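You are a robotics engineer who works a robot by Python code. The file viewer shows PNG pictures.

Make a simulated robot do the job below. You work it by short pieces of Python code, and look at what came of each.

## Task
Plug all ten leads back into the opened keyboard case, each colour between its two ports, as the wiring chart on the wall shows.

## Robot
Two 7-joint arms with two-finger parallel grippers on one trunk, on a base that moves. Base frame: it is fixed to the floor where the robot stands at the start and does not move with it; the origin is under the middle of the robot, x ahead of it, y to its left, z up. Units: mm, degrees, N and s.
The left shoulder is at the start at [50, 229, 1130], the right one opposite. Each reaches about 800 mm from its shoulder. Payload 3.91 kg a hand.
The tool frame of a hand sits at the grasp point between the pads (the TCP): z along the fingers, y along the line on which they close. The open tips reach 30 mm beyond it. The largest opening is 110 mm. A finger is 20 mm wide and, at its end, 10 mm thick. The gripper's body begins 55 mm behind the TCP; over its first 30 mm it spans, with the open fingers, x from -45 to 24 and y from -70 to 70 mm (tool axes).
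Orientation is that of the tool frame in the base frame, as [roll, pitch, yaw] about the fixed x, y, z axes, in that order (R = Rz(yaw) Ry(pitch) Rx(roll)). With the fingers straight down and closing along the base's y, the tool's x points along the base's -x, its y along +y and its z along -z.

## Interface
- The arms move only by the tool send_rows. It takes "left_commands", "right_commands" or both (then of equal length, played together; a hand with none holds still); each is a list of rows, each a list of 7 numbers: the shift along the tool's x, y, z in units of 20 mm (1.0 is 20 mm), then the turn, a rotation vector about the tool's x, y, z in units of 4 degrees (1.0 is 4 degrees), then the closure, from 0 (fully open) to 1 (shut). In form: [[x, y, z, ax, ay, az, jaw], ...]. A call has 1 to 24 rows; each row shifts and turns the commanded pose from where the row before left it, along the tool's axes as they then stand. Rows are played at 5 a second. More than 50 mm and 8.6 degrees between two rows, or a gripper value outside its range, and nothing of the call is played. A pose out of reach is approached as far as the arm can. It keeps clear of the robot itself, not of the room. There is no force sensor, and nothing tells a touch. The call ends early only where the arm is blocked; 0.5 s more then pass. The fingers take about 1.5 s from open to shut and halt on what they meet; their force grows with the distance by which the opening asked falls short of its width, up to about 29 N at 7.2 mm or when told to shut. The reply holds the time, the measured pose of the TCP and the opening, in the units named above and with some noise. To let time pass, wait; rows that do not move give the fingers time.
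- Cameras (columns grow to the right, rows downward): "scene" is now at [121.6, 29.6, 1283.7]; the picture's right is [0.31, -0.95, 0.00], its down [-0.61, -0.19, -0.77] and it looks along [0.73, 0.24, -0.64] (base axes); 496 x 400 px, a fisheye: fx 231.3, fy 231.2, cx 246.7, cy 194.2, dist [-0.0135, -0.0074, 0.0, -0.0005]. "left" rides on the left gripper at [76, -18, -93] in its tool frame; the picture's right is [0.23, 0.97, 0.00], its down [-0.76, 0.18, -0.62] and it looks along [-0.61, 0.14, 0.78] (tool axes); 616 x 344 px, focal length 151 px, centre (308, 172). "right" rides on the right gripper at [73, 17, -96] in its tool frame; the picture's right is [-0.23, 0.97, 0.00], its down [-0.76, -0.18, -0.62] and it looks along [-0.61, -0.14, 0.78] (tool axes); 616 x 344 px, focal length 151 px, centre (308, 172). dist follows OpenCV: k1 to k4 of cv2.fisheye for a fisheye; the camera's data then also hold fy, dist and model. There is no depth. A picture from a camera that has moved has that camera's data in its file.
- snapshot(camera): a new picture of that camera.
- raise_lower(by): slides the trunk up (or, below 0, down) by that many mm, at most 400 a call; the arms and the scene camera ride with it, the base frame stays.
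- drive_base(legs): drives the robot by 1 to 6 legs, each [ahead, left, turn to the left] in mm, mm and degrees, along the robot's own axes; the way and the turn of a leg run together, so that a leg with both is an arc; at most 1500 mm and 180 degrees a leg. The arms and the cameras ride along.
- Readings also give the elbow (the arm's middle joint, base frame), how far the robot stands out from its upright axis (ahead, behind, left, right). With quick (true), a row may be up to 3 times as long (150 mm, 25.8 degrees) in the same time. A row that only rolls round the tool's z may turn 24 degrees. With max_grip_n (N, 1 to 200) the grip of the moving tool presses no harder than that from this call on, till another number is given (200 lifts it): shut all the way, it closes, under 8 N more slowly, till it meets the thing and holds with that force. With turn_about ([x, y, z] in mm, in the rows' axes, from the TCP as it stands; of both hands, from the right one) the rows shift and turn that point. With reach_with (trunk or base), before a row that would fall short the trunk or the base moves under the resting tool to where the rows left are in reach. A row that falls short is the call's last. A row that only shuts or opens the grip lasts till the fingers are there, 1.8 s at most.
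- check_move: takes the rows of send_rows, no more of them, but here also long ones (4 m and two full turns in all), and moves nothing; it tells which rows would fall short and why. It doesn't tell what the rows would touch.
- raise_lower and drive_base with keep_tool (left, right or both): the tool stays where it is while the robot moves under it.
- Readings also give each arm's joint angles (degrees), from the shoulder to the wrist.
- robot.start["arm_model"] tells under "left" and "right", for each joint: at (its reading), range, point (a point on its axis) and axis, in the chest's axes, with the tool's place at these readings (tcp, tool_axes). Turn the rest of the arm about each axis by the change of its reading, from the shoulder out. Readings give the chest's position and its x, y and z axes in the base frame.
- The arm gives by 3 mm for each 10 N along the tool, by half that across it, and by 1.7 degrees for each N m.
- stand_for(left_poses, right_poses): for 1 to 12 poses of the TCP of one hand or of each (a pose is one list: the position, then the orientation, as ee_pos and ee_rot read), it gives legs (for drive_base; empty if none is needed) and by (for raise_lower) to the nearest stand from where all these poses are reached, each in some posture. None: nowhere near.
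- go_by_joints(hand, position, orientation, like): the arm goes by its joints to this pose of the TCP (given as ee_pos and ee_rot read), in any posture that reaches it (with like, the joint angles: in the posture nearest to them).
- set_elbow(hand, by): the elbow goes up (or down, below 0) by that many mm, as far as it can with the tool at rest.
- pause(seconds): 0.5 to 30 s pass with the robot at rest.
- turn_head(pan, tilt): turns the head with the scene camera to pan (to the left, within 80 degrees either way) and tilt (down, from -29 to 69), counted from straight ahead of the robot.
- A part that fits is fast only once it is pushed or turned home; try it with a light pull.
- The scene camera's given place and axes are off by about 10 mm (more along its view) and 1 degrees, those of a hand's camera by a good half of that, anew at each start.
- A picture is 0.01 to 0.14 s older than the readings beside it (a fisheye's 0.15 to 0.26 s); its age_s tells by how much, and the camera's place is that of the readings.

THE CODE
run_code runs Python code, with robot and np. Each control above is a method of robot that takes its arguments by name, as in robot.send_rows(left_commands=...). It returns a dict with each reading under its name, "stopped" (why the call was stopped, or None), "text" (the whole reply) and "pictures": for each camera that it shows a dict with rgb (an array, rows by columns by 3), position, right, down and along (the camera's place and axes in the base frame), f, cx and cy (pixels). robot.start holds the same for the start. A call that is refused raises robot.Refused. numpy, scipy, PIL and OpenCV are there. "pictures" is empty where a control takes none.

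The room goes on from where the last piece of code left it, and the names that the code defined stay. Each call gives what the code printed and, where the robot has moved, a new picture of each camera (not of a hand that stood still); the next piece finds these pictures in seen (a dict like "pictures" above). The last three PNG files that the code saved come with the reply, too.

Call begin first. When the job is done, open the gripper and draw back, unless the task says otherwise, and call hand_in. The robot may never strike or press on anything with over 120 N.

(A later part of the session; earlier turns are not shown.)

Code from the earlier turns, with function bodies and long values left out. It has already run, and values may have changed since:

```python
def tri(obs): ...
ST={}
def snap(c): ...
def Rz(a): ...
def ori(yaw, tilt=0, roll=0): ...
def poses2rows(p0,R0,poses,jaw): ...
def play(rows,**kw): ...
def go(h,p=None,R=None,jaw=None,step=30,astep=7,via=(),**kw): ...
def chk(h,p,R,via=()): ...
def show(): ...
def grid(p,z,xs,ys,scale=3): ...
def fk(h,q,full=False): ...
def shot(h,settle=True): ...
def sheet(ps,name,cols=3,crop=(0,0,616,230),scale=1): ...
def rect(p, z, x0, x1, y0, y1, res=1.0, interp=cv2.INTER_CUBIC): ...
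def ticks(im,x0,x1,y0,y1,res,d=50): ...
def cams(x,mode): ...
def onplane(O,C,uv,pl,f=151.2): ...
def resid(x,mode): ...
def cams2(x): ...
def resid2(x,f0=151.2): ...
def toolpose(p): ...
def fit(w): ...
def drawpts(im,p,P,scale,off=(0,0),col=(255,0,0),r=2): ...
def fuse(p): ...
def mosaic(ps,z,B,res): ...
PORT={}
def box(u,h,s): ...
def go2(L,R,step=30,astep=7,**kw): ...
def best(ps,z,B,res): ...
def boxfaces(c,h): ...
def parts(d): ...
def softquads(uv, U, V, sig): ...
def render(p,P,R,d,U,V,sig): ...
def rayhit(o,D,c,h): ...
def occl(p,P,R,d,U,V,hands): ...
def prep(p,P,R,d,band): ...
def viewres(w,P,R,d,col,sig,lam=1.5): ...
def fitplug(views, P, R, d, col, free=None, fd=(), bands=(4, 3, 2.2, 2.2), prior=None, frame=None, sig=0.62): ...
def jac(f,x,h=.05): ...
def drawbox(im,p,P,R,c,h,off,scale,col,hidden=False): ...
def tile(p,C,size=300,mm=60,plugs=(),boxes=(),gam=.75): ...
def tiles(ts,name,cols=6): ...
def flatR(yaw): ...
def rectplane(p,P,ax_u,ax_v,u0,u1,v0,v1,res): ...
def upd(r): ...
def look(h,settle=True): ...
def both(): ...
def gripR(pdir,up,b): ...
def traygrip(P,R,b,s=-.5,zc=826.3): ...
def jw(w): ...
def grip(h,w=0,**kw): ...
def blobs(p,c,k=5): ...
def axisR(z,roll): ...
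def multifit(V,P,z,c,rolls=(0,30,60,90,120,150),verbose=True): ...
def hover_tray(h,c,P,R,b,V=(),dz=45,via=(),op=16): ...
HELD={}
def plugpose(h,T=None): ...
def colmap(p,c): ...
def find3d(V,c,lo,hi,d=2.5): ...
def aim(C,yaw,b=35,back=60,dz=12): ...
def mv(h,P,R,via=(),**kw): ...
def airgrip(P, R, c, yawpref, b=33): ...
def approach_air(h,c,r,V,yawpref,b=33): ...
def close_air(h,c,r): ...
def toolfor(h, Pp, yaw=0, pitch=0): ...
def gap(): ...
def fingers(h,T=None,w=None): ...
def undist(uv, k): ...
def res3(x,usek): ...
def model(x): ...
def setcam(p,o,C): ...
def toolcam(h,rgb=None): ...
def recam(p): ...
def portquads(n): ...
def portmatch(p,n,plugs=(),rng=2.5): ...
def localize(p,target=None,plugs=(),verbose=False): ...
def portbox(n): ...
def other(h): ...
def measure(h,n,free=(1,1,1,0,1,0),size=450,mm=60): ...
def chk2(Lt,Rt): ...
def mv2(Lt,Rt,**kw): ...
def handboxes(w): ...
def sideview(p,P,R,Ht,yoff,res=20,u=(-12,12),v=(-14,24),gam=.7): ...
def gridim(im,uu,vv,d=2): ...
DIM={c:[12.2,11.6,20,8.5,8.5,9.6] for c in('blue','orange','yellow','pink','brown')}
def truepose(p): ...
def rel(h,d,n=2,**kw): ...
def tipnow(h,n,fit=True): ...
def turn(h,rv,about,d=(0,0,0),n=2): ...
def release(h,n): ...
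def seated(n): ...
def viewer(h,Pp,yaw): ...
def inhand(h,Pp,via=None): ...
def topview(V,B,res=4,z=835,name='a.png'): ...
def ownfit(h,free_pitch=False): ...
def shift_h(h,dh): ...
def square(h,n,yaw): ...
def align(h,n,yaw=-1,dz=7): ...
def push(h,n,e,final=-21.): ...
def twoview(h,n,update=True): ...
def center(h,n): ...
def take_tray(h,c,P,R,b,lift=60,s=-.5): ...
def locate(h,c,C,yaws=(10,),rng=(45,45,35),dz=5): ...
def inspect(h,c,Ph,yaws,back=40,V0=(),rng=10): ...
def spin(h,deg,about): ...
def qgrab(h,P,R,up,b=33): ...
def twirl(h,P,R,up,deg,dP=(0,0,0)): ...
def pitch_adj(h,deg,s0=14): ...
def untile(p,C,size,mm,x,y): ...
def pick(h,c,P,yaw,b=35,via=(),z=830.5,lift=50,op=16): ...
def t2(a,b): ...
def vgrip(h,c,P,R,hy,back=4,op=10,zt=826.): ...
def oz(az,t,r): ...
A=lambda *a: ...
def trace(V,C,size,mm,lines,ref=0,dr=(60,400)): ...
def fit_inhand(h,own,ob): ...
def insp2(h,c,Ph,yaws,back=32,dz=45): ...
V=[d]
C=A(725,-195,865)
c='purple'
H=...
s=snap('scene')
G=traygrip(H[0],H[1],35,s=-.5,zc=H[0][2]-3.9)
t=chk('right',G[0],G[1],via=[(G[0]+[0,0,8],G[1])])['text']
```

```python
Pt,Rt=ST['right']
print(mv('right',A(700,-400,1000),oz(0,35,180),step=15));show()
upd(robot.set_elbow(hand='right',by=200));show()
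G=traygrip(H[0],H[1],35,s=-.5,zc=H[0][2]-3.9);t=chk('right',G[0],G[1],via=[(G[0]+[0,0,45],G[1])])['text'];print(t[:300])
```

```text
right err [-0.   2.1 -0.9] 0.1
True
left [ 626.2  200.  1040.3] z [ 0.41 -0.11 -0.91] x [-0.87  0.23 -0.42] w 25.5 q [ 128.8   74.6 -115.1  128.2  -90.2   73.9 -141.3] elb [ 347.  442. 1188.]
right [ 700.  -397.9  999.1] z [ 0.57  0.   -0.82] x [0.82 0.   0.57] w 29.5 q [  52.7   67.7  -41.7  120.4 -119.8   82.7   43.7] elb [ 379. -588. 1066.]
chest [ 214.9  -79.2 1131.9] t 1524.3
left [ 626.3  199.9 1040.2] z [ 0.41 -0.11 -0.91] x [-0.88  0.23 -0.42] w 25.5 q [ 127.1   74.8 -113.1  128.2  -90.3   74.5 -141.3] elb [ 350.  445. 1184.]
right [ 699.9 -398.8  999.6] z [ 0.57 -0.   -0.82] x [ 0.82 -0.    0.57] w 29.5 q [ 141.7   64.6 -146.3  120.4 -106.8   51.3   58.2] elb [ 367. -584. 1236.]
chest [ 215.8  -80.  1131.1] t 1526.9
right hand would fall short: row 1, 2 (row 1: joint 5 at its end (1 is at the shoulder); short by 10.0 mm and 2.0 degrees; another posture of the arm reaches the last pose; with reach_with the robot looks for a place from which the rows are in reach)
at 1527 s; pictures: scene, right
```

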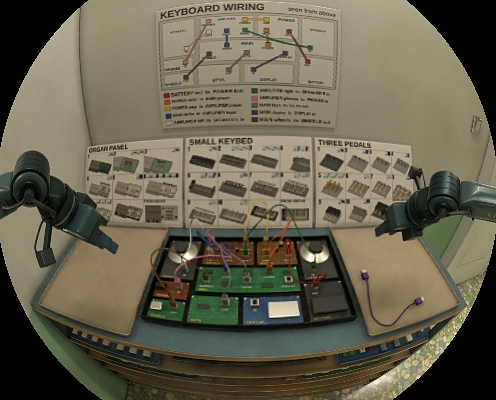

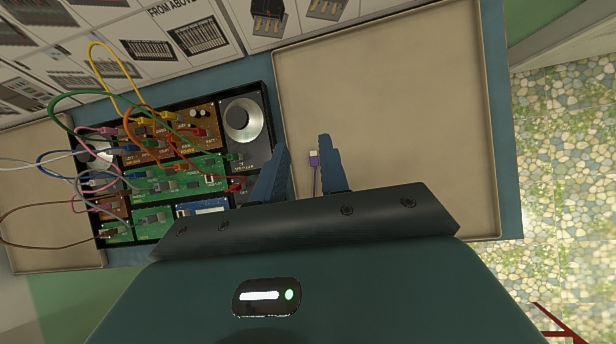

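```python
for bb in (45,52,60):
    G=traygrip(H[0],H[1],bb,s=1,zc=H[0][2]-3.9);t=chk('right',G[0],G[1],via=[(G[0]+[0,0,45],G[1])])['text'];print(bb,t[:100])
    if 'every' in t: break
bb=max(bb,52)
H=hover_tray('right',c,H[0],H[1],bb,op=14)
T=take_tray('right',c,H[0],H[1],bb,lift=50,s=-2.5);T.append(ownfit('right'));tiles(T,'a.png',3);show()
```

```text
45 every row is in reach
right err [-0.8  2.1  0.4] 0.1
plug [ 704.7 -391.6  829.6] [ 1.   -0.06  0.  ] 9.9 [ 113.4   66.8 -134.1  122.5 -135.7   51.7   79.5] [ 395. -589. 1171.]
at [-0.6  0.2  0. ]
right width 15.8
[-5.   0.  28.9]
ownfit [-5.38 -0.   28.68] [-5.04  0.   28.88] 9.8
left [ 626.4  200.3 1040.5] z [ 0.41 -0.11 -0.91] x [-0.88  0.23 -0.42] w 25.5 q [ 127.4   74.8 -113.3  128.1  -90.1   74.6 -141.4] elb [ 348.  443. 1184.]
right [ 691.1 -391.2  905.8] z [ 0.61 -0.04 -0.79] x [ 0.79 -0.05  0.61] w 15.8 q [ 104.4   70.8 -121.9  123.  -134.2   55.2   73.2] elb [ 380. -596. 1146.]
chest [ 216.1  -78.9 1131. ] t 1533.2
at 1533 s; pictures: scene, right, a.png
```

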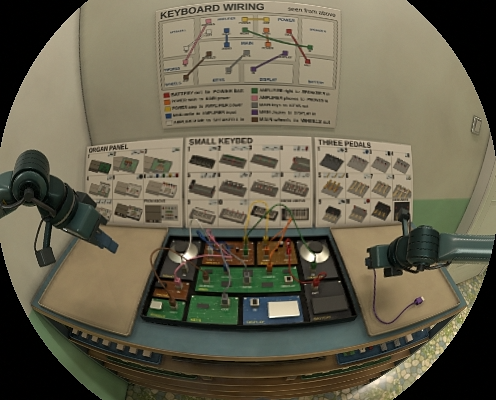

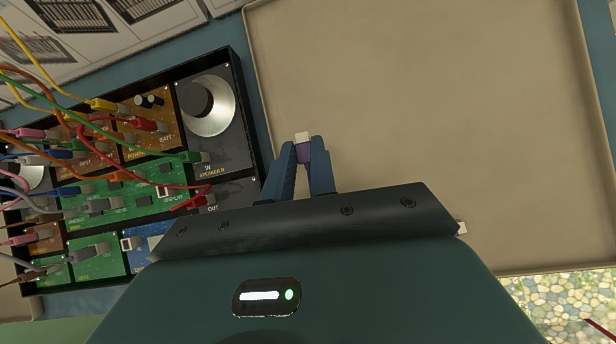

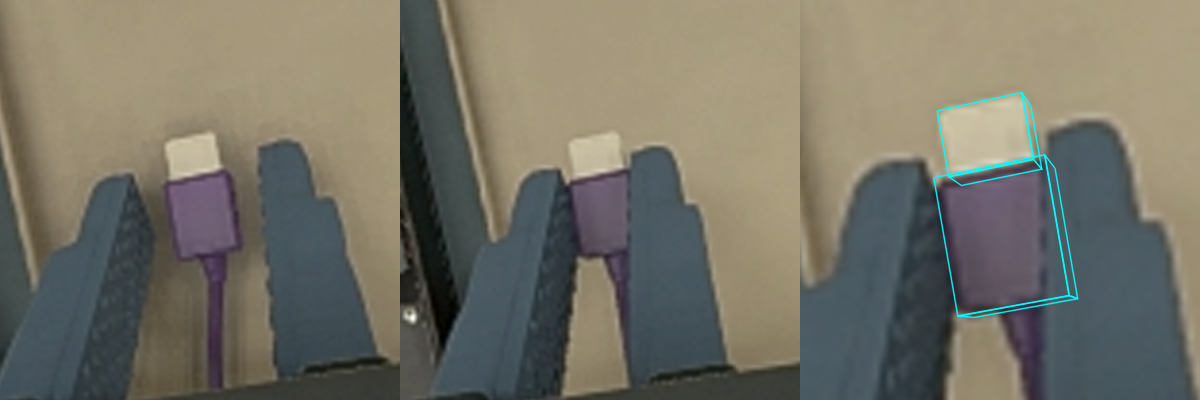

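```python
via=[(A(680,-420,1020),oz(15,40,180)),(A(660,-460,1130),oz(30,47,180)),(A(650,-460,1230),oz(45,53,180))]
ok=mv('right',A(635,-380,1305),oz(55,56,180),via=via,step=12,astep=4);s1=snap('scene')
if ok: mv('right',A(660,-130,1305),oz(70,50,180),via=[(A(635,-200,1305),oz(66,52,180))],step=12,astep=4)
robot.pause(seconds=4);s=snap('scene')
C=A(665,-125,985);V=[]
for y,via in((-35,[(A(610,50,1060),ori(-25,25))]),(5,[])):
    if mv('left',*aim(C,y,back=60,dz=25),jaw=jw(80),via=via): V.append(look('left'))
tiles([tile(v,C,500,140) for v in V]+[tile(s,C+[0,0,130],500,450)],'a.png',3)
```

```text
left err [-2.  -0.9  1.8] 0.4
at 1557 s; pictures: scene, right, left, a.png
```

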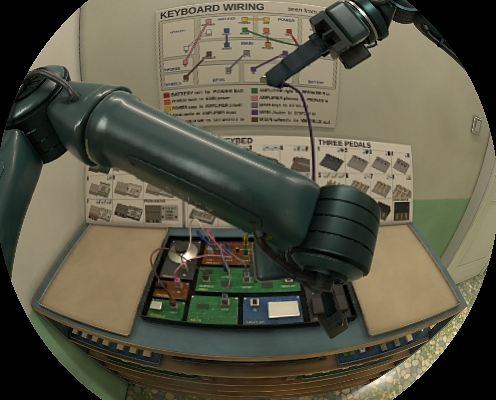

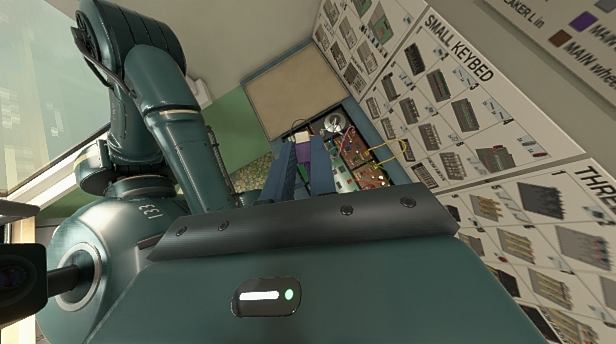

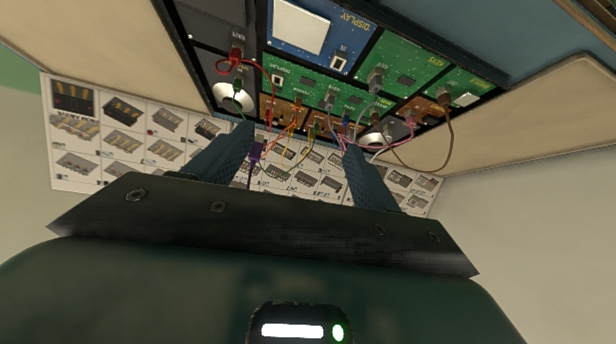

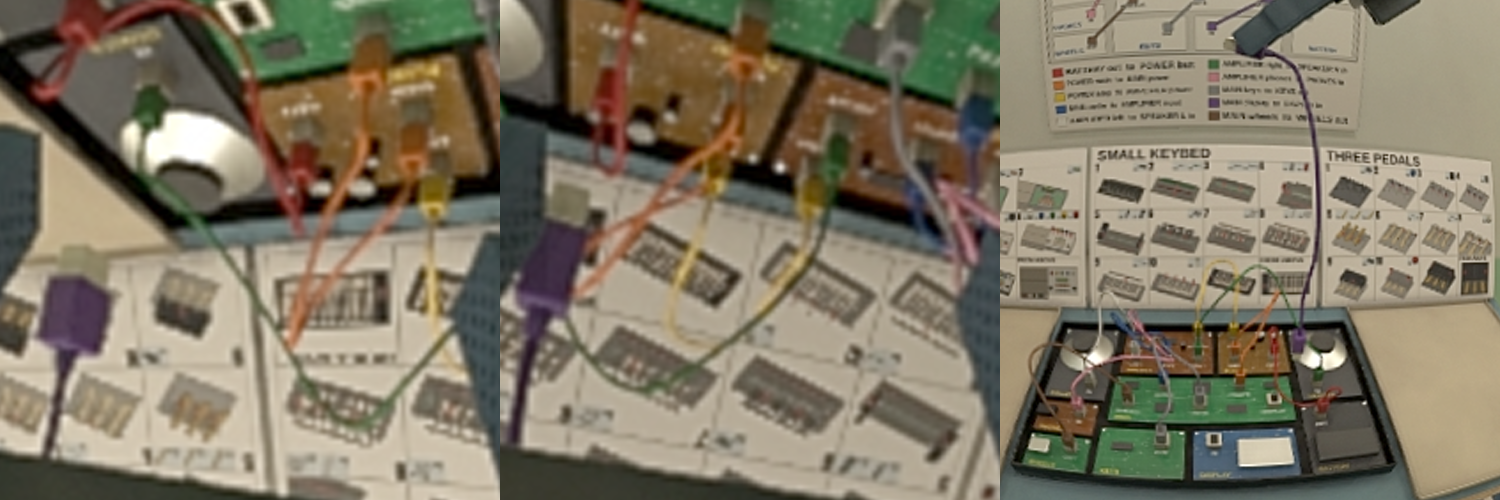

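```python
Ph,res=tri([untile(V[0],C,500,140,75,312),untile(V[1],C,500,140,52,268)]);print(Ph,res)
d=A(665,-125,975)-Ph;rel('right',d,n=10);robot.pause(seconds=4);Ph=Ph+d
r,V=insp2('left',c,Ph,(25,-5,-35),back=38,dz=25)
tiles([tile(v,r[0],400,70,plugs=[r[:3]]) for v in V]+[tile(v,r[0],400,170) for v in V],'a.png',3)
```

```text
[ 652.57046326 -172.18766168 1006.65986651] [array([-0. ,  0.3]), array([ 0.1, -0.4])]
[ 677.6 -123.4  964.5] z [ 0.26 -0.06 -0.96] x [0.95 0.17 0.25] 19.65
[ 669.7 -124.9  974.4] z [ 0.59  0.09 -0.8 ] x [ 0.06 -1.   -0.07] 19.67
[ 669.9 -125.   974.3] z [ 0.6   0.08 -0.79] x [ 0.06 -1.   -0.06] 19.85
[ 673.7 -126.   970.5] z [ 0.38  0.17 -0.91] x [-0.76 -0.5  -0.41] 21.26
[ 673.8 -126.7  971.2] z [ 0.45  0.1  -0.89] x [-0.79 -0.43 -0.44] 21.46
[ 670.4 -127.1  972.6] z [ 0.49  0.23 -0.84] x [ 0.61 -0.78  0.14] 21.79
at 1569 s; pictures: scene, right, left, a.png
```

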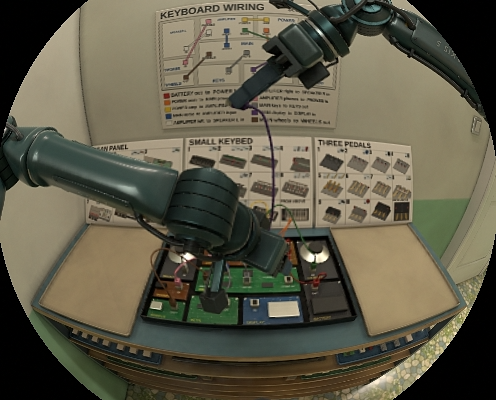

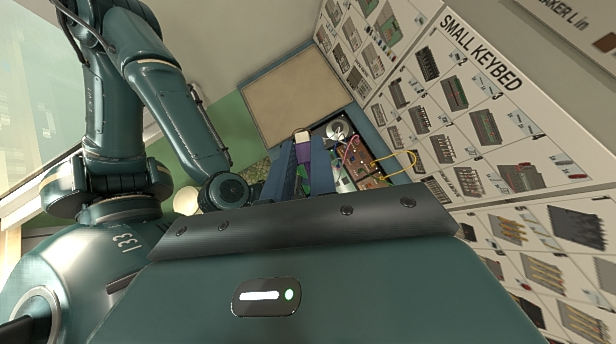

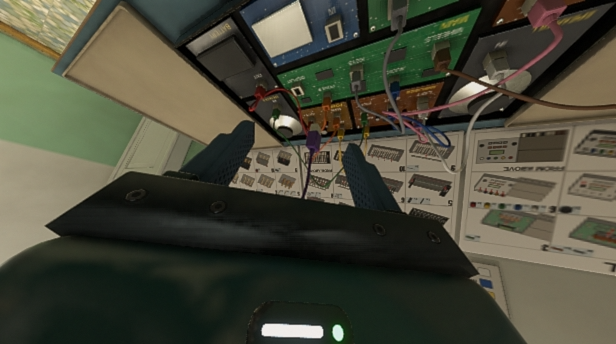

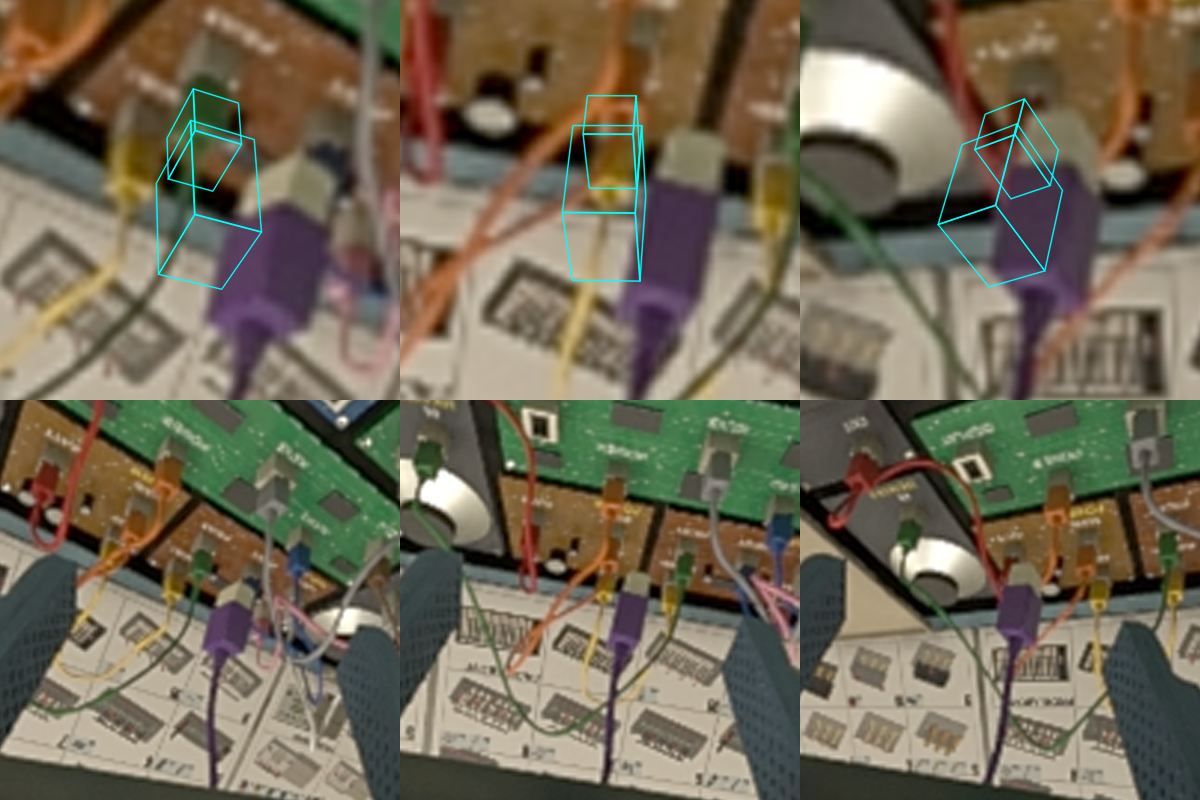

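```python
Ph,res=tri([untile(V[0],r[0],400,70,272,265),untile(V[1],r[0],400,70,272,255),untile(V[2],r[0],400,70,245,245)]);print(Ph,res)
robot.pause(seconds=8)
V=[]
for y in(-35,-5,25):
    if mv('left',*aim(Ph,y,back=38,dz=25),jaw=jw(80)): V.append(look('left'))
P,sc=find3d(V,c,Ph-14,Ph+14,1.25);print(P,sc)
r=multifit(V,P-[0,0,2.5],[0,0,-1],c,rolls=(0,30,60,90,120,150))
tiles([tile(v,r[0],400,70,plugs=[r[:3]]) for v in V]+[tile(v,r[0],400,170) for v in V],'a.png',3)
```

```text
[ 672.84868168 -111.79499639  974.29290009] [array([-0.3,  1.3]), array([-0.4, -0.1]), array([ 0.1, -1.3])]
left err [ 1.5 -1.2  1.6] 0.4
left err [ 0.6 -1.9  0.5] 0.4
[ 676.34868168 -113.29499639  979.04290009] -1.2805331537771607
[ 675.4 -112.9  972.9] z [-0.03  0.06 -1.  ] x [ 0.99 -0.12 -0.04] 9.47
[ 675.4 -112.9  972.9] z [-0.03  0.06 -1.  ] x [ 0.99 -0.12 -0.04] 9.5
[ 674.6 -112.9  973.1] z [-0.02  0.04 -1.  ] x [-0.23 -0.97 -0.04] 13.35
[ 674.6 -113.   973. ] z [-0.01  0.05 -1.  ] x [-0.22 -0.97 -0.04] 13.35
[ 674.5 -113.   973. ] z [-0.01  0.05 -1.  ] x [-0.21 -0.98 -0.04] 13.36
[ 674.1 -113.2  972.9] z [-0.01  0.05 -1.  ] x [ 0.01 -1.   -0.05] 13.59
at 1582 s; pictures: scene, left, a.png
```

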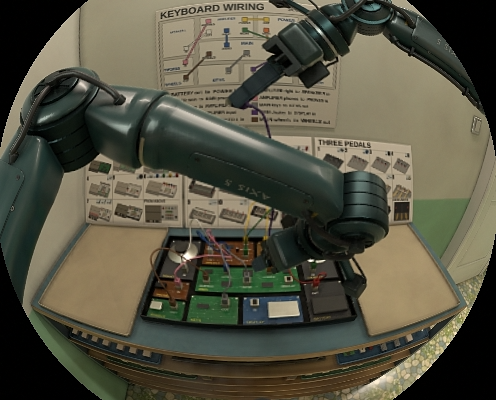

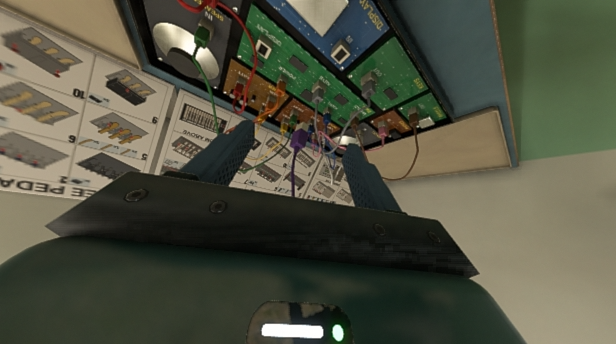

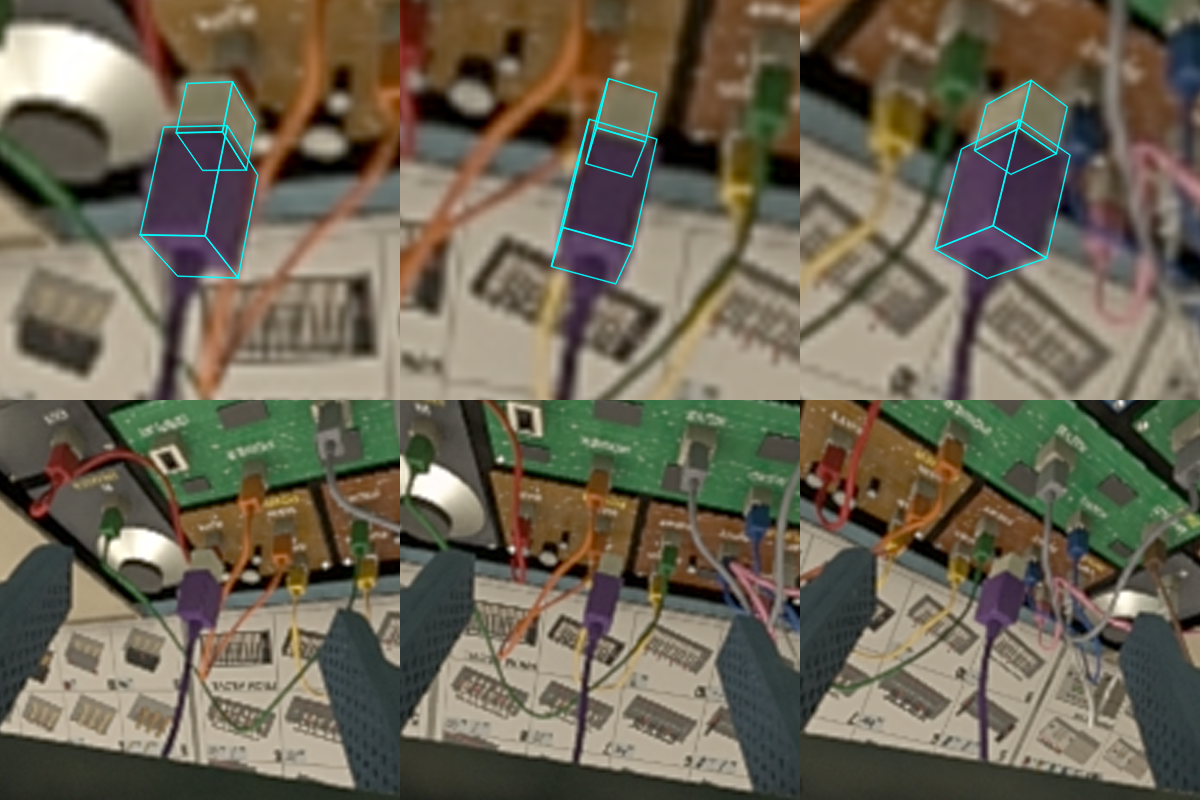

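```python
GA=A(.7,0,27.3)
res=approach_air('left',c,r,V,-7)
if res:
    r2,T=res
    if r2[3]<14: T.append(close_air('left',c,r2));print(HELD['left']['g'])
    tiles(T,'a.png',3)
```

```text
yaw -7
moved [-0.3 -0.2  0.1] 10.7
in hand [ 2.5  2.7 30.9] 21.3
at 1586 s; pictures: scene, left, a.png
```

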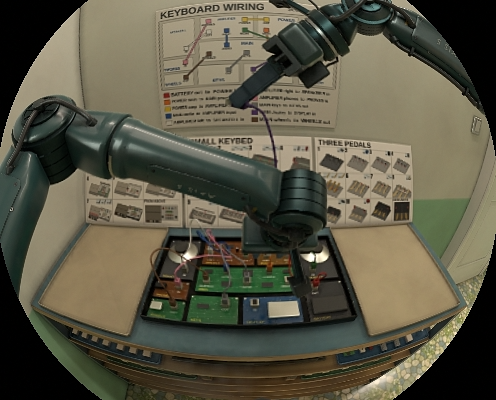

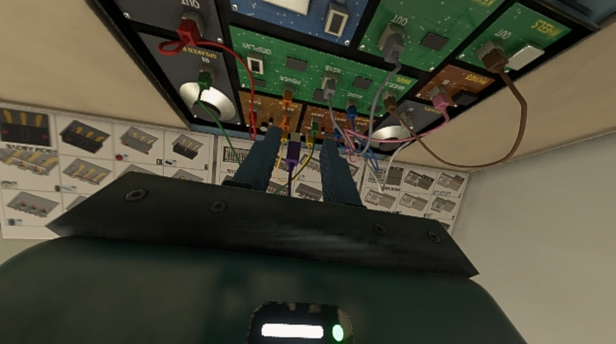

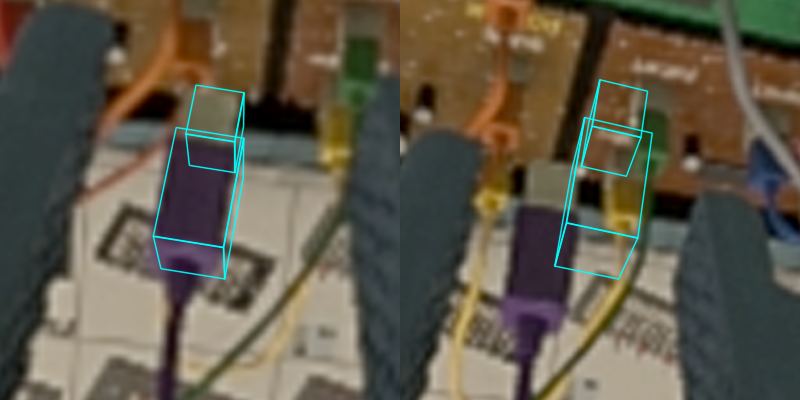

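```python
Pt,Rt=ST['left'];go('left',Pt-Rz(-7)[:,0]*55+[0,0,20],Rt,step=10,jaw=jw(80))
Pj=plugpose('right')[0];R_=oz(103,62,180);print(mv('right',Pj+[0,0,5]-R_@HELD['right']['g'],R_,step=8,astep=3));show()
robot.pause(seconds=12);s=snap('scene')
V=[];Ph=r[0].copy()
for y in(25,-5,-35):
    if mv('left',*aim(Ph,y,back=50,dz=22),jaw=jw(80)): V.append(look('left'))
P,sc=find3d(V,c,Ph-35,Ph+35,2);print(P,sc)
r=multifit(V,P-[0,0,4],[0,0,-1],c,rolls=(0,30,60,90,120,150))
tiles([tile(v,r[0],400,70,plugs=[r[:3]]) for v in V]+[tile(v,r[0]+[0,0,20],400,170) for v in V],'a.png',3)
```

```text
True
left [ 607.6 -108.8 1016.8] z [ 0.5   0.09 -0.86] x [-0.87  0.02 -0.5 ] w 79.6 q [ 120.3    4.8 -105.6  112.4  -94.3   80.4  -73.3] elb [ 538.  153. 1281.]
right [ 684.   -87.7 1274.1] z [-0.19  0.86 -0.47] x [-0.1   0.46  0.88] w 15.8 q [107.9  28.4 -74.4  73.1 -33.3  75.4 -47.7] elb [ 531. -441. 1223.]
chest [ 216.8  -79.8 1131.8] t 1590.5
left err [ 0.4  2.6 -0.5] 0.3
[ 698.42904409 -111.93957623  973.91561252] -1.5209004442586036
[ 697.4 -110.7  970.8] z [-0.11 -0.01 -0.99] x [-0.93 -0.35  0.11] 11.36
[ 697.4 -110.7  970.8] z [-0.11 -0.01 -0.99] x [ 0.93  0.36 -0.11] 11.44
[ 697.4 -110.7  970.8] z [-0.11 -0.01 -0.99] x [ 0.93  0.36 -0.11] 11.49
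[ 699.  -111.4  969.6] z [-0.12 -0.05 -0.99] x [-0.08 -1.    0.06] 14.59
[ 698.9 -111.4  969.7] z [-0.11 -0.05 -0.99] x [-0.08 -1.    0.05] 14.6
[ 697.1 -110.9  970.3] z [-0.14 -0.04 -0.99] x [ 0.5  -0.87 -0.03] 14.8
at 1608 s; pictures: scene, right, left, a.png
```

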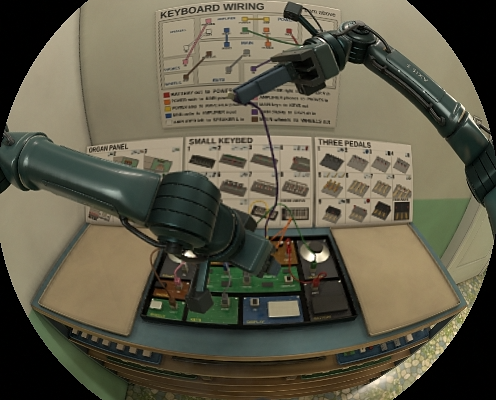

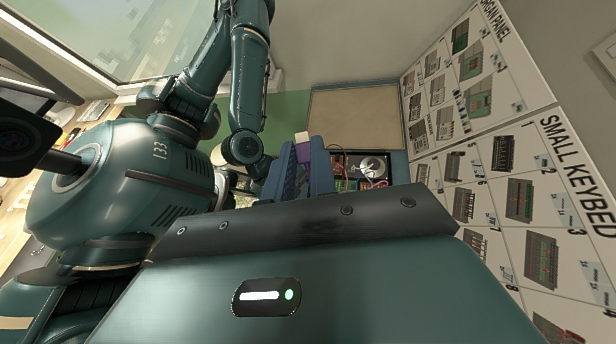

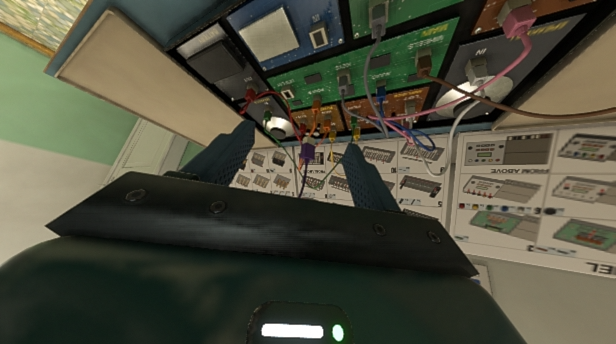

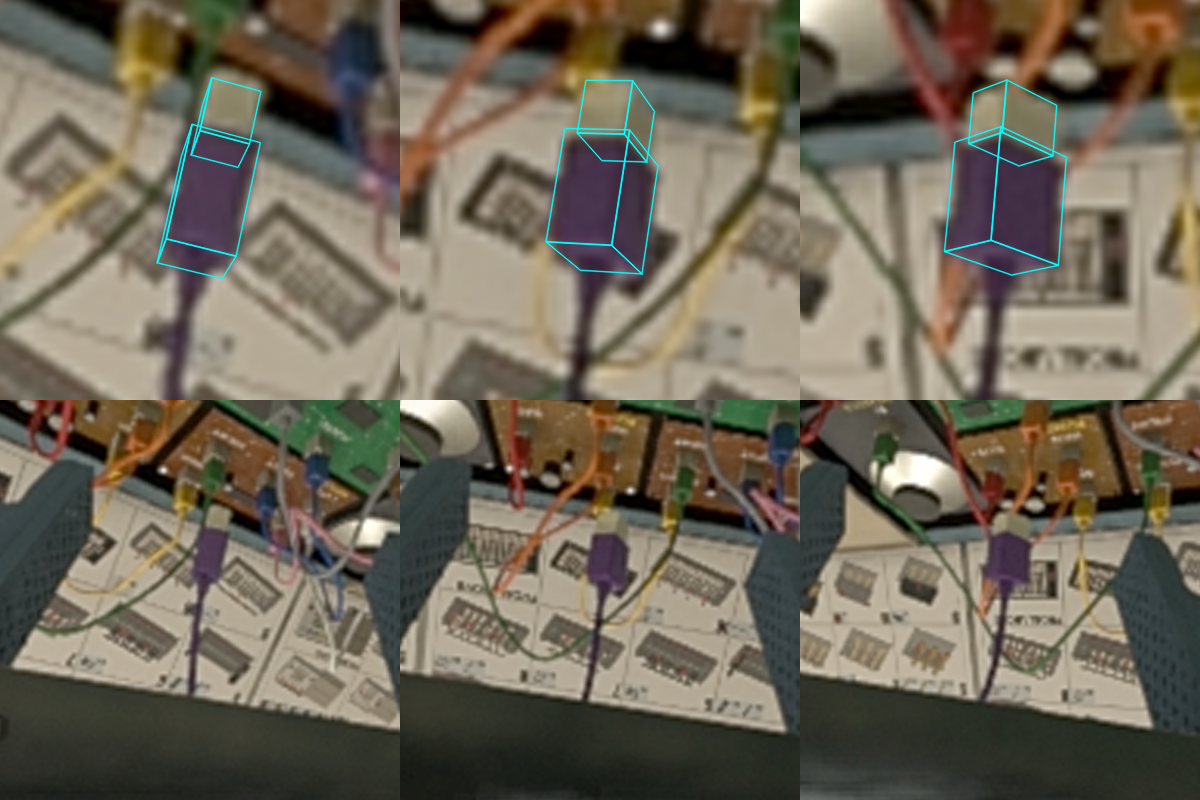

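```python
res=approach_air('left',c,r,V,21,b=38)
if res:
    r2,T=res
    if r2[3]<14: T.append(close_air('left',c,r2));print(HELD['left']['g'])
    tiles(T,'a.png',3)
```

```text
yaw 21
moved [-0.6  0.3  1. ] 11.9
in hand [-3.9  0.5 21.9] 14.7
at 1613 s; pictures: scene, left, a.png
```

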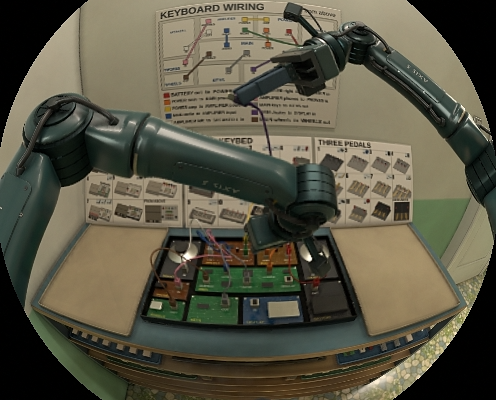

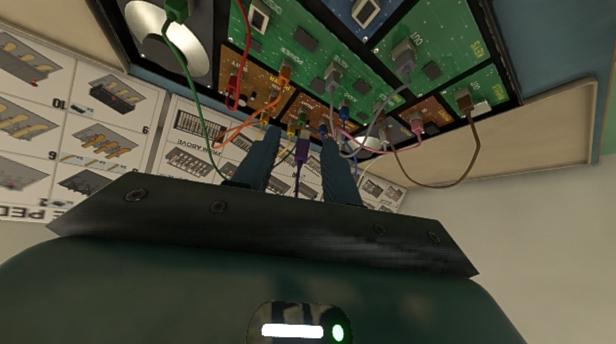

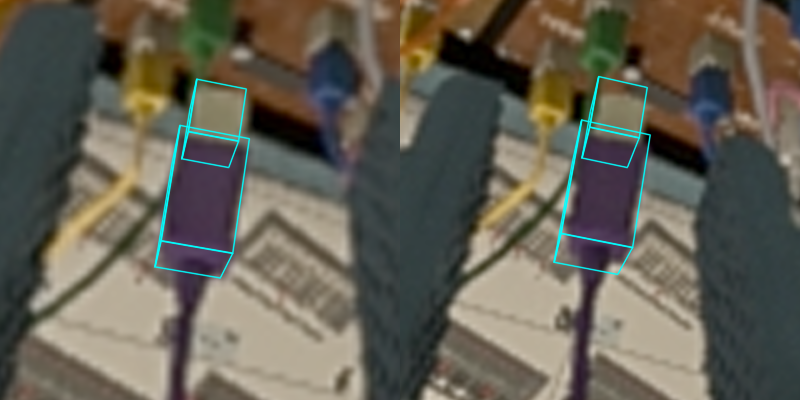

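```python
Pt,Rt=ST['left'];go('left',Pt-Rz(21)[:,0]*50+[0,0,15],Rt,step=10,jaw=jw(70))
for bb in (46,50):
    R_=ori(-1,bb);G=PORT['display']+[0,0,0]-R_@GA
    print(bb,chk('left',G,R_,via=[(G+[0,0,120],R_)])['text'][:200])
robot.pause(seconds=12)
V=[];Ph=r[0].copy()
for y in(-20,5,35):
    if mv('left',*aim(Ph,y,b=42,back=45,dz=15),jaw=jw(80)): V.append(look('left'))
P,sc=find3d(V,c,Ph-20,Ph+20,1.5);print(P,sc)
r=multifit(V,P-[0,0,4],[0,0,-1],c,rolls=(0,30,60,90,120,150))
tiles([tile(v,r[0],400,70,plugs=[r[:3]]) for v in V]+[tile(v,r[0]+[0,0,30],400,170) for v in V],'a.png',3)
```

```text
46 every row is in reach
50 every row is in reach
[ 702.900533   -106.70902406  976.2688972 ] -1.4987226313260689
[ 701.5 -106.4  972.8] z [-0.12 -0.02 -0.99] x [ 0.92  0.38 -0.12] 11.57
[ 701.2 -106.5  972.8] z [-0.12 -0.01 -0.99] x [-0.91 -0.41  0.12] 11.68
[ 703.5 -106.9  972.3] z [-0.05 -0.02 -1.  ] x [ 0.08 -1.    0.01] 13.67
[ 699.4 -106.4  973.5] z [-0.15  0.02 -0.99] x [-0.75 -0.65  0.1 ] 14.09
[ 702.2 -106.4  972.6] z [-0.09  0.01 -1.  ] x [ 0.23 -0.97 -0.03] 14.42
[ 698.9 -105.7  973.5] z [-0.16  0.01 -0.99] x [ 0.68 -0.73 -0.12] 15.15
at 1632 s; pictures: scene, left, a.png
```

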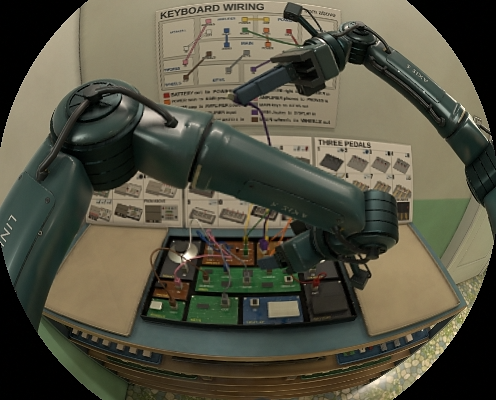

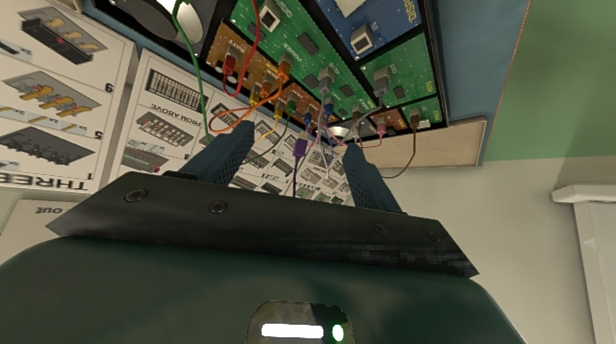

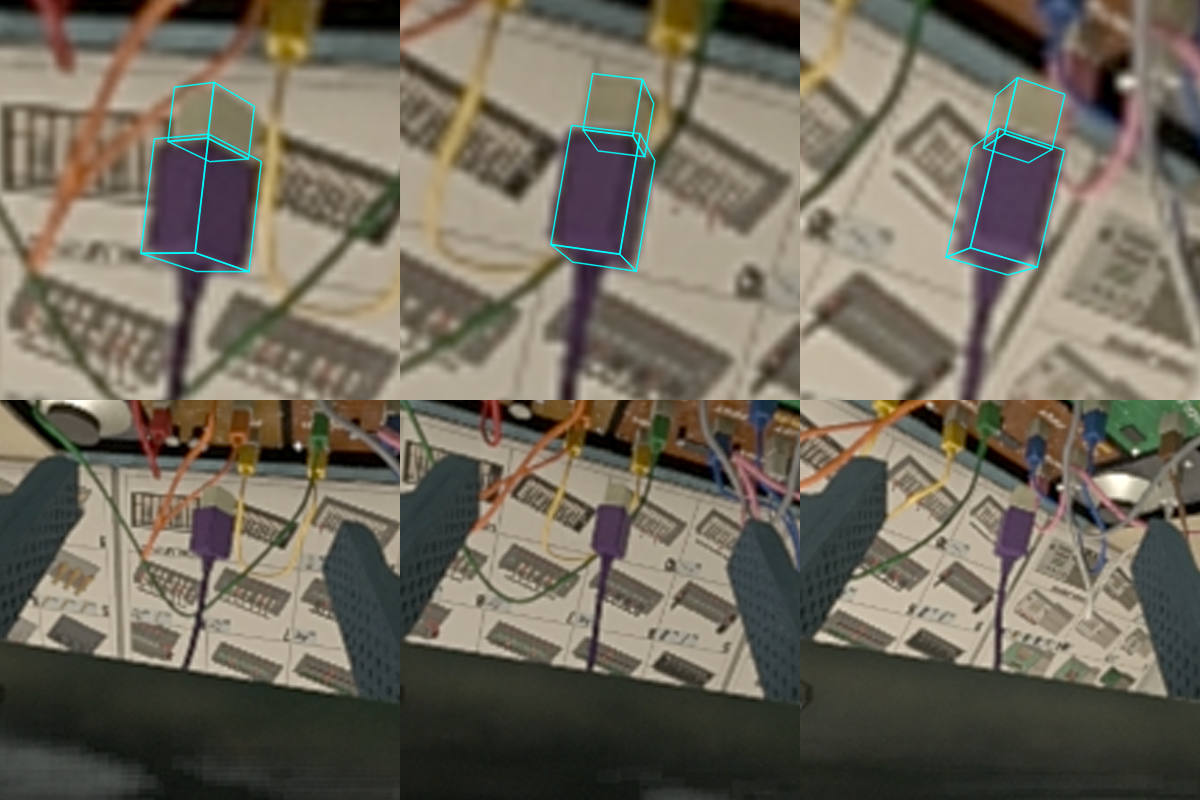

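```python
res=approach_air('left',c,r,V,22,b=47)
if res:
    r2,T=res
    if r2[3]<13.5: T.append(close_air('left',c,r2));print(HELD['left']['g'])
    tiles(T,'a.png',3)
```

```text
yaw 22
moved [ 0.5 -0.1 -0.1] 11.7
in hand [ 0.4  0.7 26.2] 11.0
left width 11.4
[ 0.41961211  0.         26.24418016]
at 1638 s; pictures: scene, left, a.png
```

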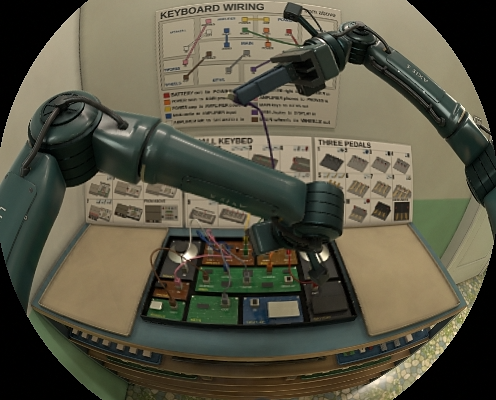

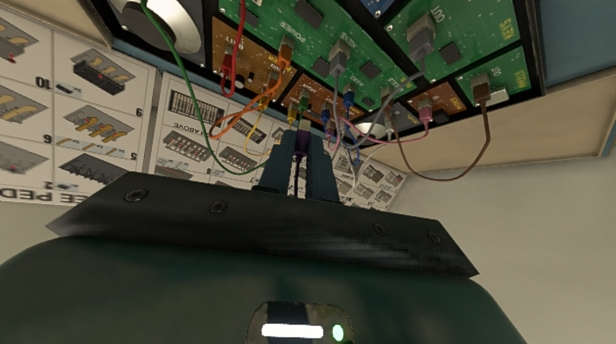

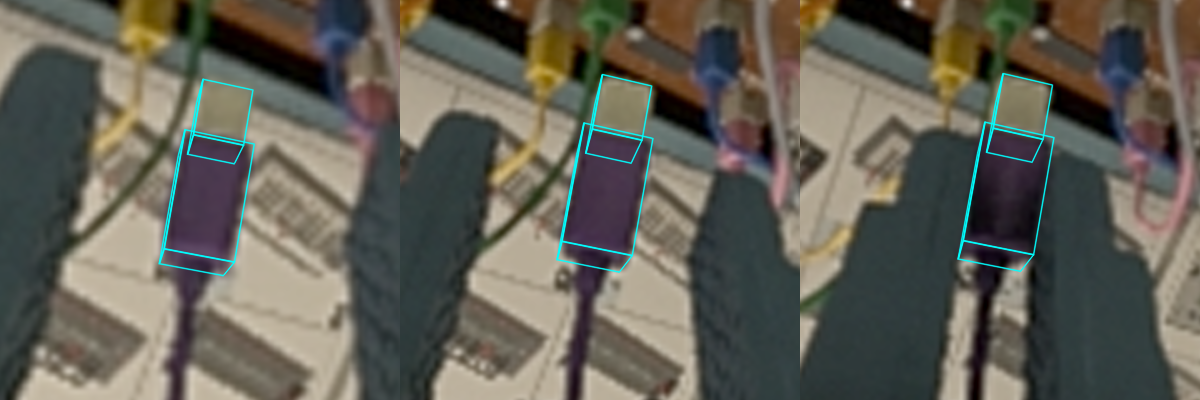

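```python
SW=[((A(655,-20,1055),oz(-15,44,-20)),(A(650,-190,1200),oz(65,55,150))),
    ((A(650,0,1165),oz(-55,50,-100)),(A(650,-205,1095),oz(45,50,80))),
    ((A(665,-75,1240),oz(-85,50,-160)),(A(655,-170,1030),oz(45,52,25))),
    ((A(660,-140,1268),oz(-118,57,-180)),toolfor('right',[675,-125,985],75))]
T=[]
for L_,R_ in SW:
    if not mv2(L_,R_,step=12,astep=5): break
    s=snap('scene');T.append(tile(s,A(650,-100,1100),450,500))
tiles(T,'a.png',4);show()
```

```text
NO right hand would fall short: row 3, 4 (row 3: joint 7 at its end (1 is at the shoulder); short by 3.0 mm and 4.0 degrees; another posture of the arm reaches the last pose; with reach_with the robot looks for a place from which the rows are in reach)
left [ 665.4  -75.6 1239.6] z [ 0.06 -0.76 -0.64] x [-0.29 -0.63  0.72] w 11.4 q [119.   34.1 -87.3  90.2 -43.9  62.4 -46.2] elb [ 497.  307. 1260.]
right [ 654.  -168.7 1030.1] z [ 0.56  0.56 -0.61] x [-0.69 -0.1  -0.72] w 15.8 q [ 102.7   57.2 -100.3  132.1 -119.    42.7 -109.6] elb [ 446. -559. 1166.]
chest [ 214.7  -78.5 1130.4] t 1646.3
at 1646 s; pictures: scene, right, left, a.png
```

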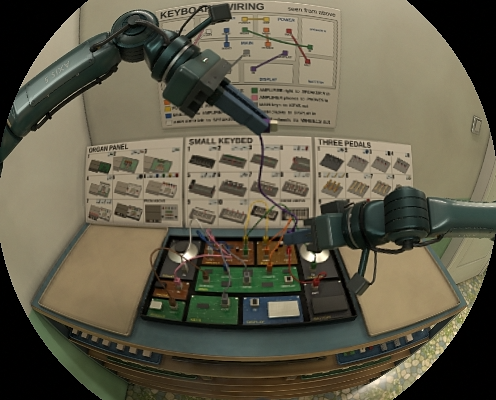

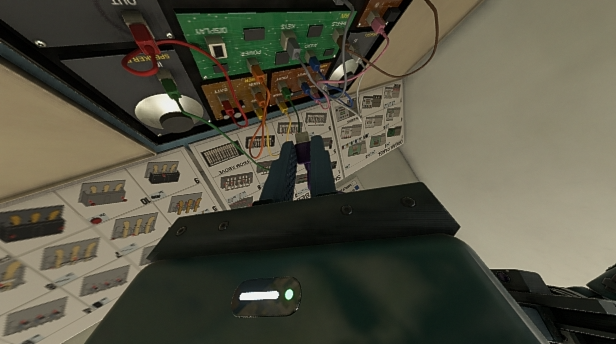

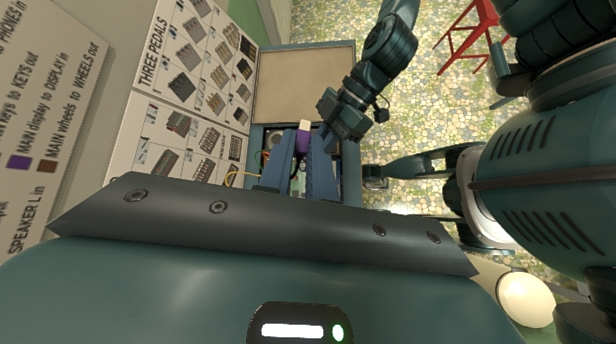

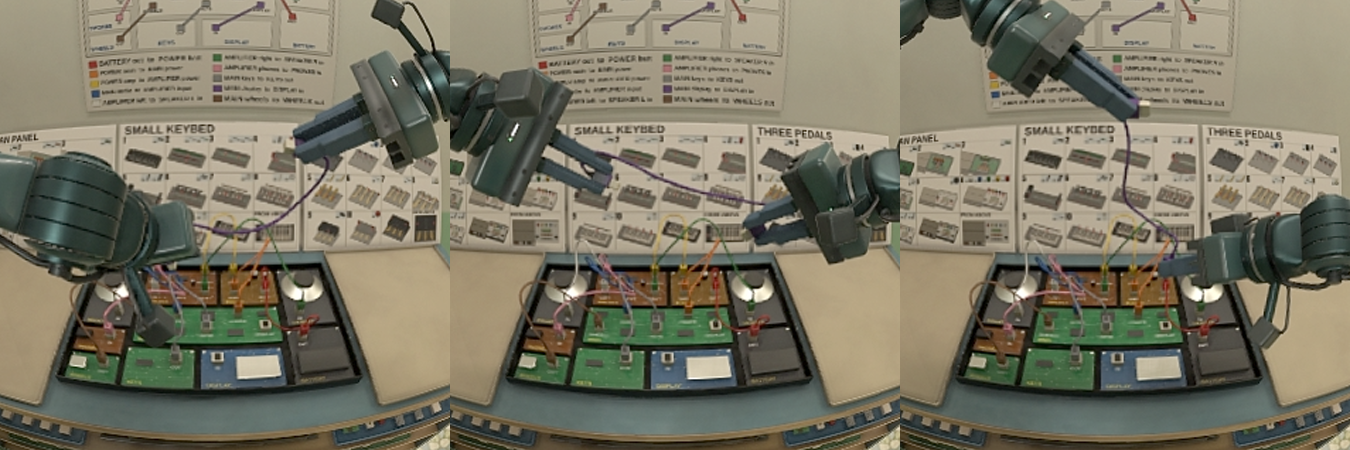

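```python
ok=mv2((A(655,-145,1272),oz(-125,58,-180)),toolfor('right',[675,-125,985],64),step=10,astep=4)
s=snap('scene');show();tiles([tile(s,A(650,-100,1100),600,450)],'a.png',1)
```

```text
left [ 653.8 -144.8 1270.5] z [-0.48 -0.69 -0.54] x [-0.31 -0.44  0.84] w 11.4 q [111.7   9.3 -79.   54.1 -25.2  91.6 -62.5] elb [ 552.  181. 1247.]
right [ 663.8 -148.6  997.7] z [ 0.35  0.71 -0.62] x [-0.27 -0.55 -0.79] w 15.8 q [ 133.5   36.5 -146.7  121.4 -165.1   -2.8  -86.6] elb [ 461. -485. 1296.]
chest [ 215.   -79.6 1129.5] t 1649.7
at 1650 s; pictures: scene, right, left, a.png
```

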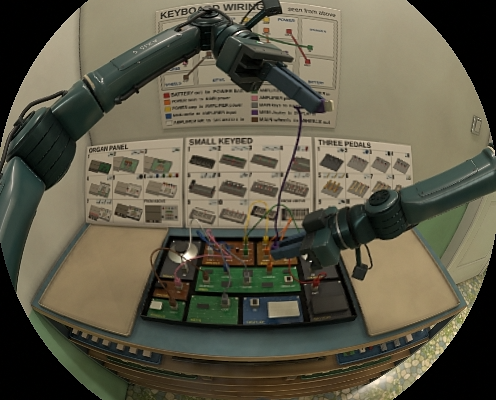

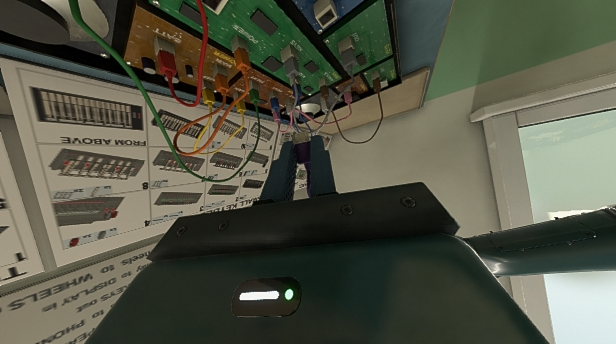

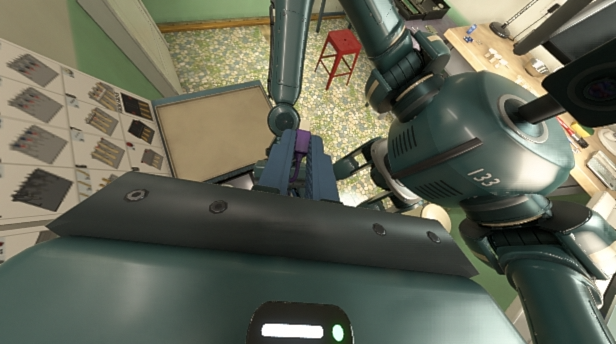

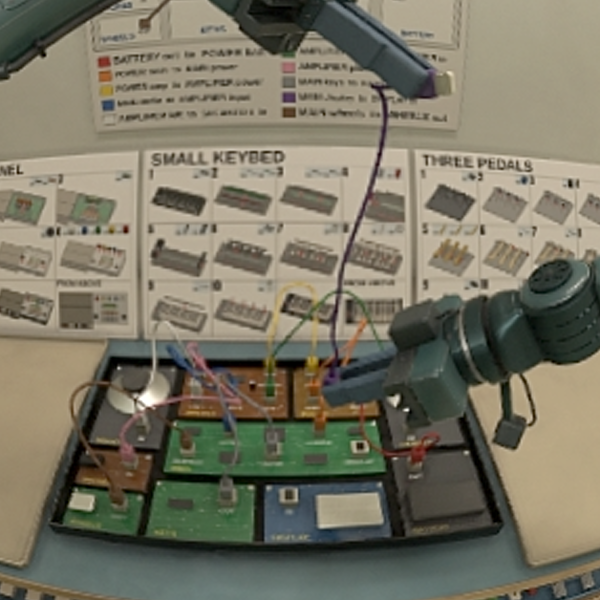

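```python
Pa=plugpose('right')[0];Pt,Rt=ST['right']
tg=aim(Pa,30,b=38,back=60,dz=20);via=[(Pt-Rz(64)[:,0]*45+[0,0,10],ori(58,46))]
t=chk('right',*tg,via=via)['text'];print(t[:300])
if 'every' in t:
    grip('right',55);del HELD['right'];robot.pause(seconds=1)
    go('right',*tg,via=via,step=10,astep=4,jaw=jw(75));robot.pause(seconds=10);show()
    V=[look('right')]
    if mv('right',*aim(Pa,-5,b=35,back=55,dz=20)): V.append(look('right'))
    P,sc=find3d(V,c,Pa-40,Pa+40,2);print(Pa,P,sc);s=snap('scene')
    tiles([tile(v,P+[0,0,15],500,140) for v in V]+[tile(s,Pa+[0,0,130],500,450)],'a.png',3)
```

```text
right hand would fall short: row 1, 2 (row 1: joint 3, 5 at its end (1 is at the shoulder); short by 46.0 mm and 8.0 degrees; another posture of the arm reaches the last pose; with reach_with the robot looks for a place from which the rows are in reach)
at 1650 s; pictures: scene
```

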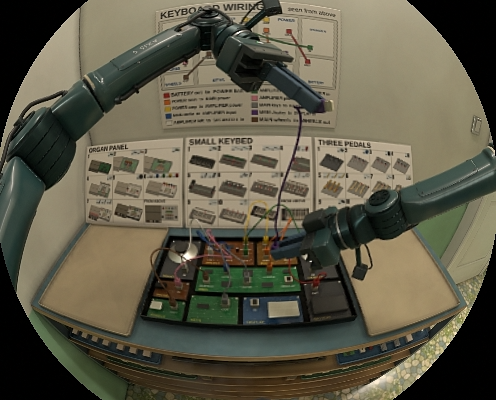

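```python
upd(robot.set_elbow(hand='right',by=-90));show()
print(chk('right',*tg,via=via)['text'][:300])
for R_ in (ori(55,52),ori(64,42),ori(64,60),ori(70,52)):
    print(chk('right',Pa-R_@HELD['right']['g'],R_)['text'][:140])
```

```text
left [ 653.7 -145.2 1270.4] z [-0.48 -0.69 -0.54] x [-0.31 -0.44  0.84] w 11.4 q [111.7   9.2 -79.   54.1 -25.2  91.5 -62.5] elb [ 550.  178. 1247.]
right [ 663.7 -148.8  997.5] z [ 0.34  0.71 -0.62] x [-0.28 -0.55 -0.79] w 15.8 q [ 133.4   36.6 -146.7  121.4 -165.    -2.8  -86.7] elb [ 461. -485. 1296.]
chest [ 215.   -79.6 1129.5] t 1650.2
right hand would fall short: row 1, 2 (row 1: joint 3, 5 at its end (1 is at the shoulder); short by 46.0 mm and 8.0 degrees; another posture of the arm reaches the last pose; with reach_with the robot looks for a place from which the rows are in reach)
every row is in reach
right hand would fall short: row 1 (row 1: joint 3, 5 at its end (1 is at the shoulder); short by 5.0 mm and 10.0 degrees; another posture o
every row is in reach
right hand would fall short: row 1 (row 1: joint 3, 5 at its end (1 is at the shoulder); short by 3.0 mm and 5.0 degrees; another posture of
at 1650 s; pictures: scene
```

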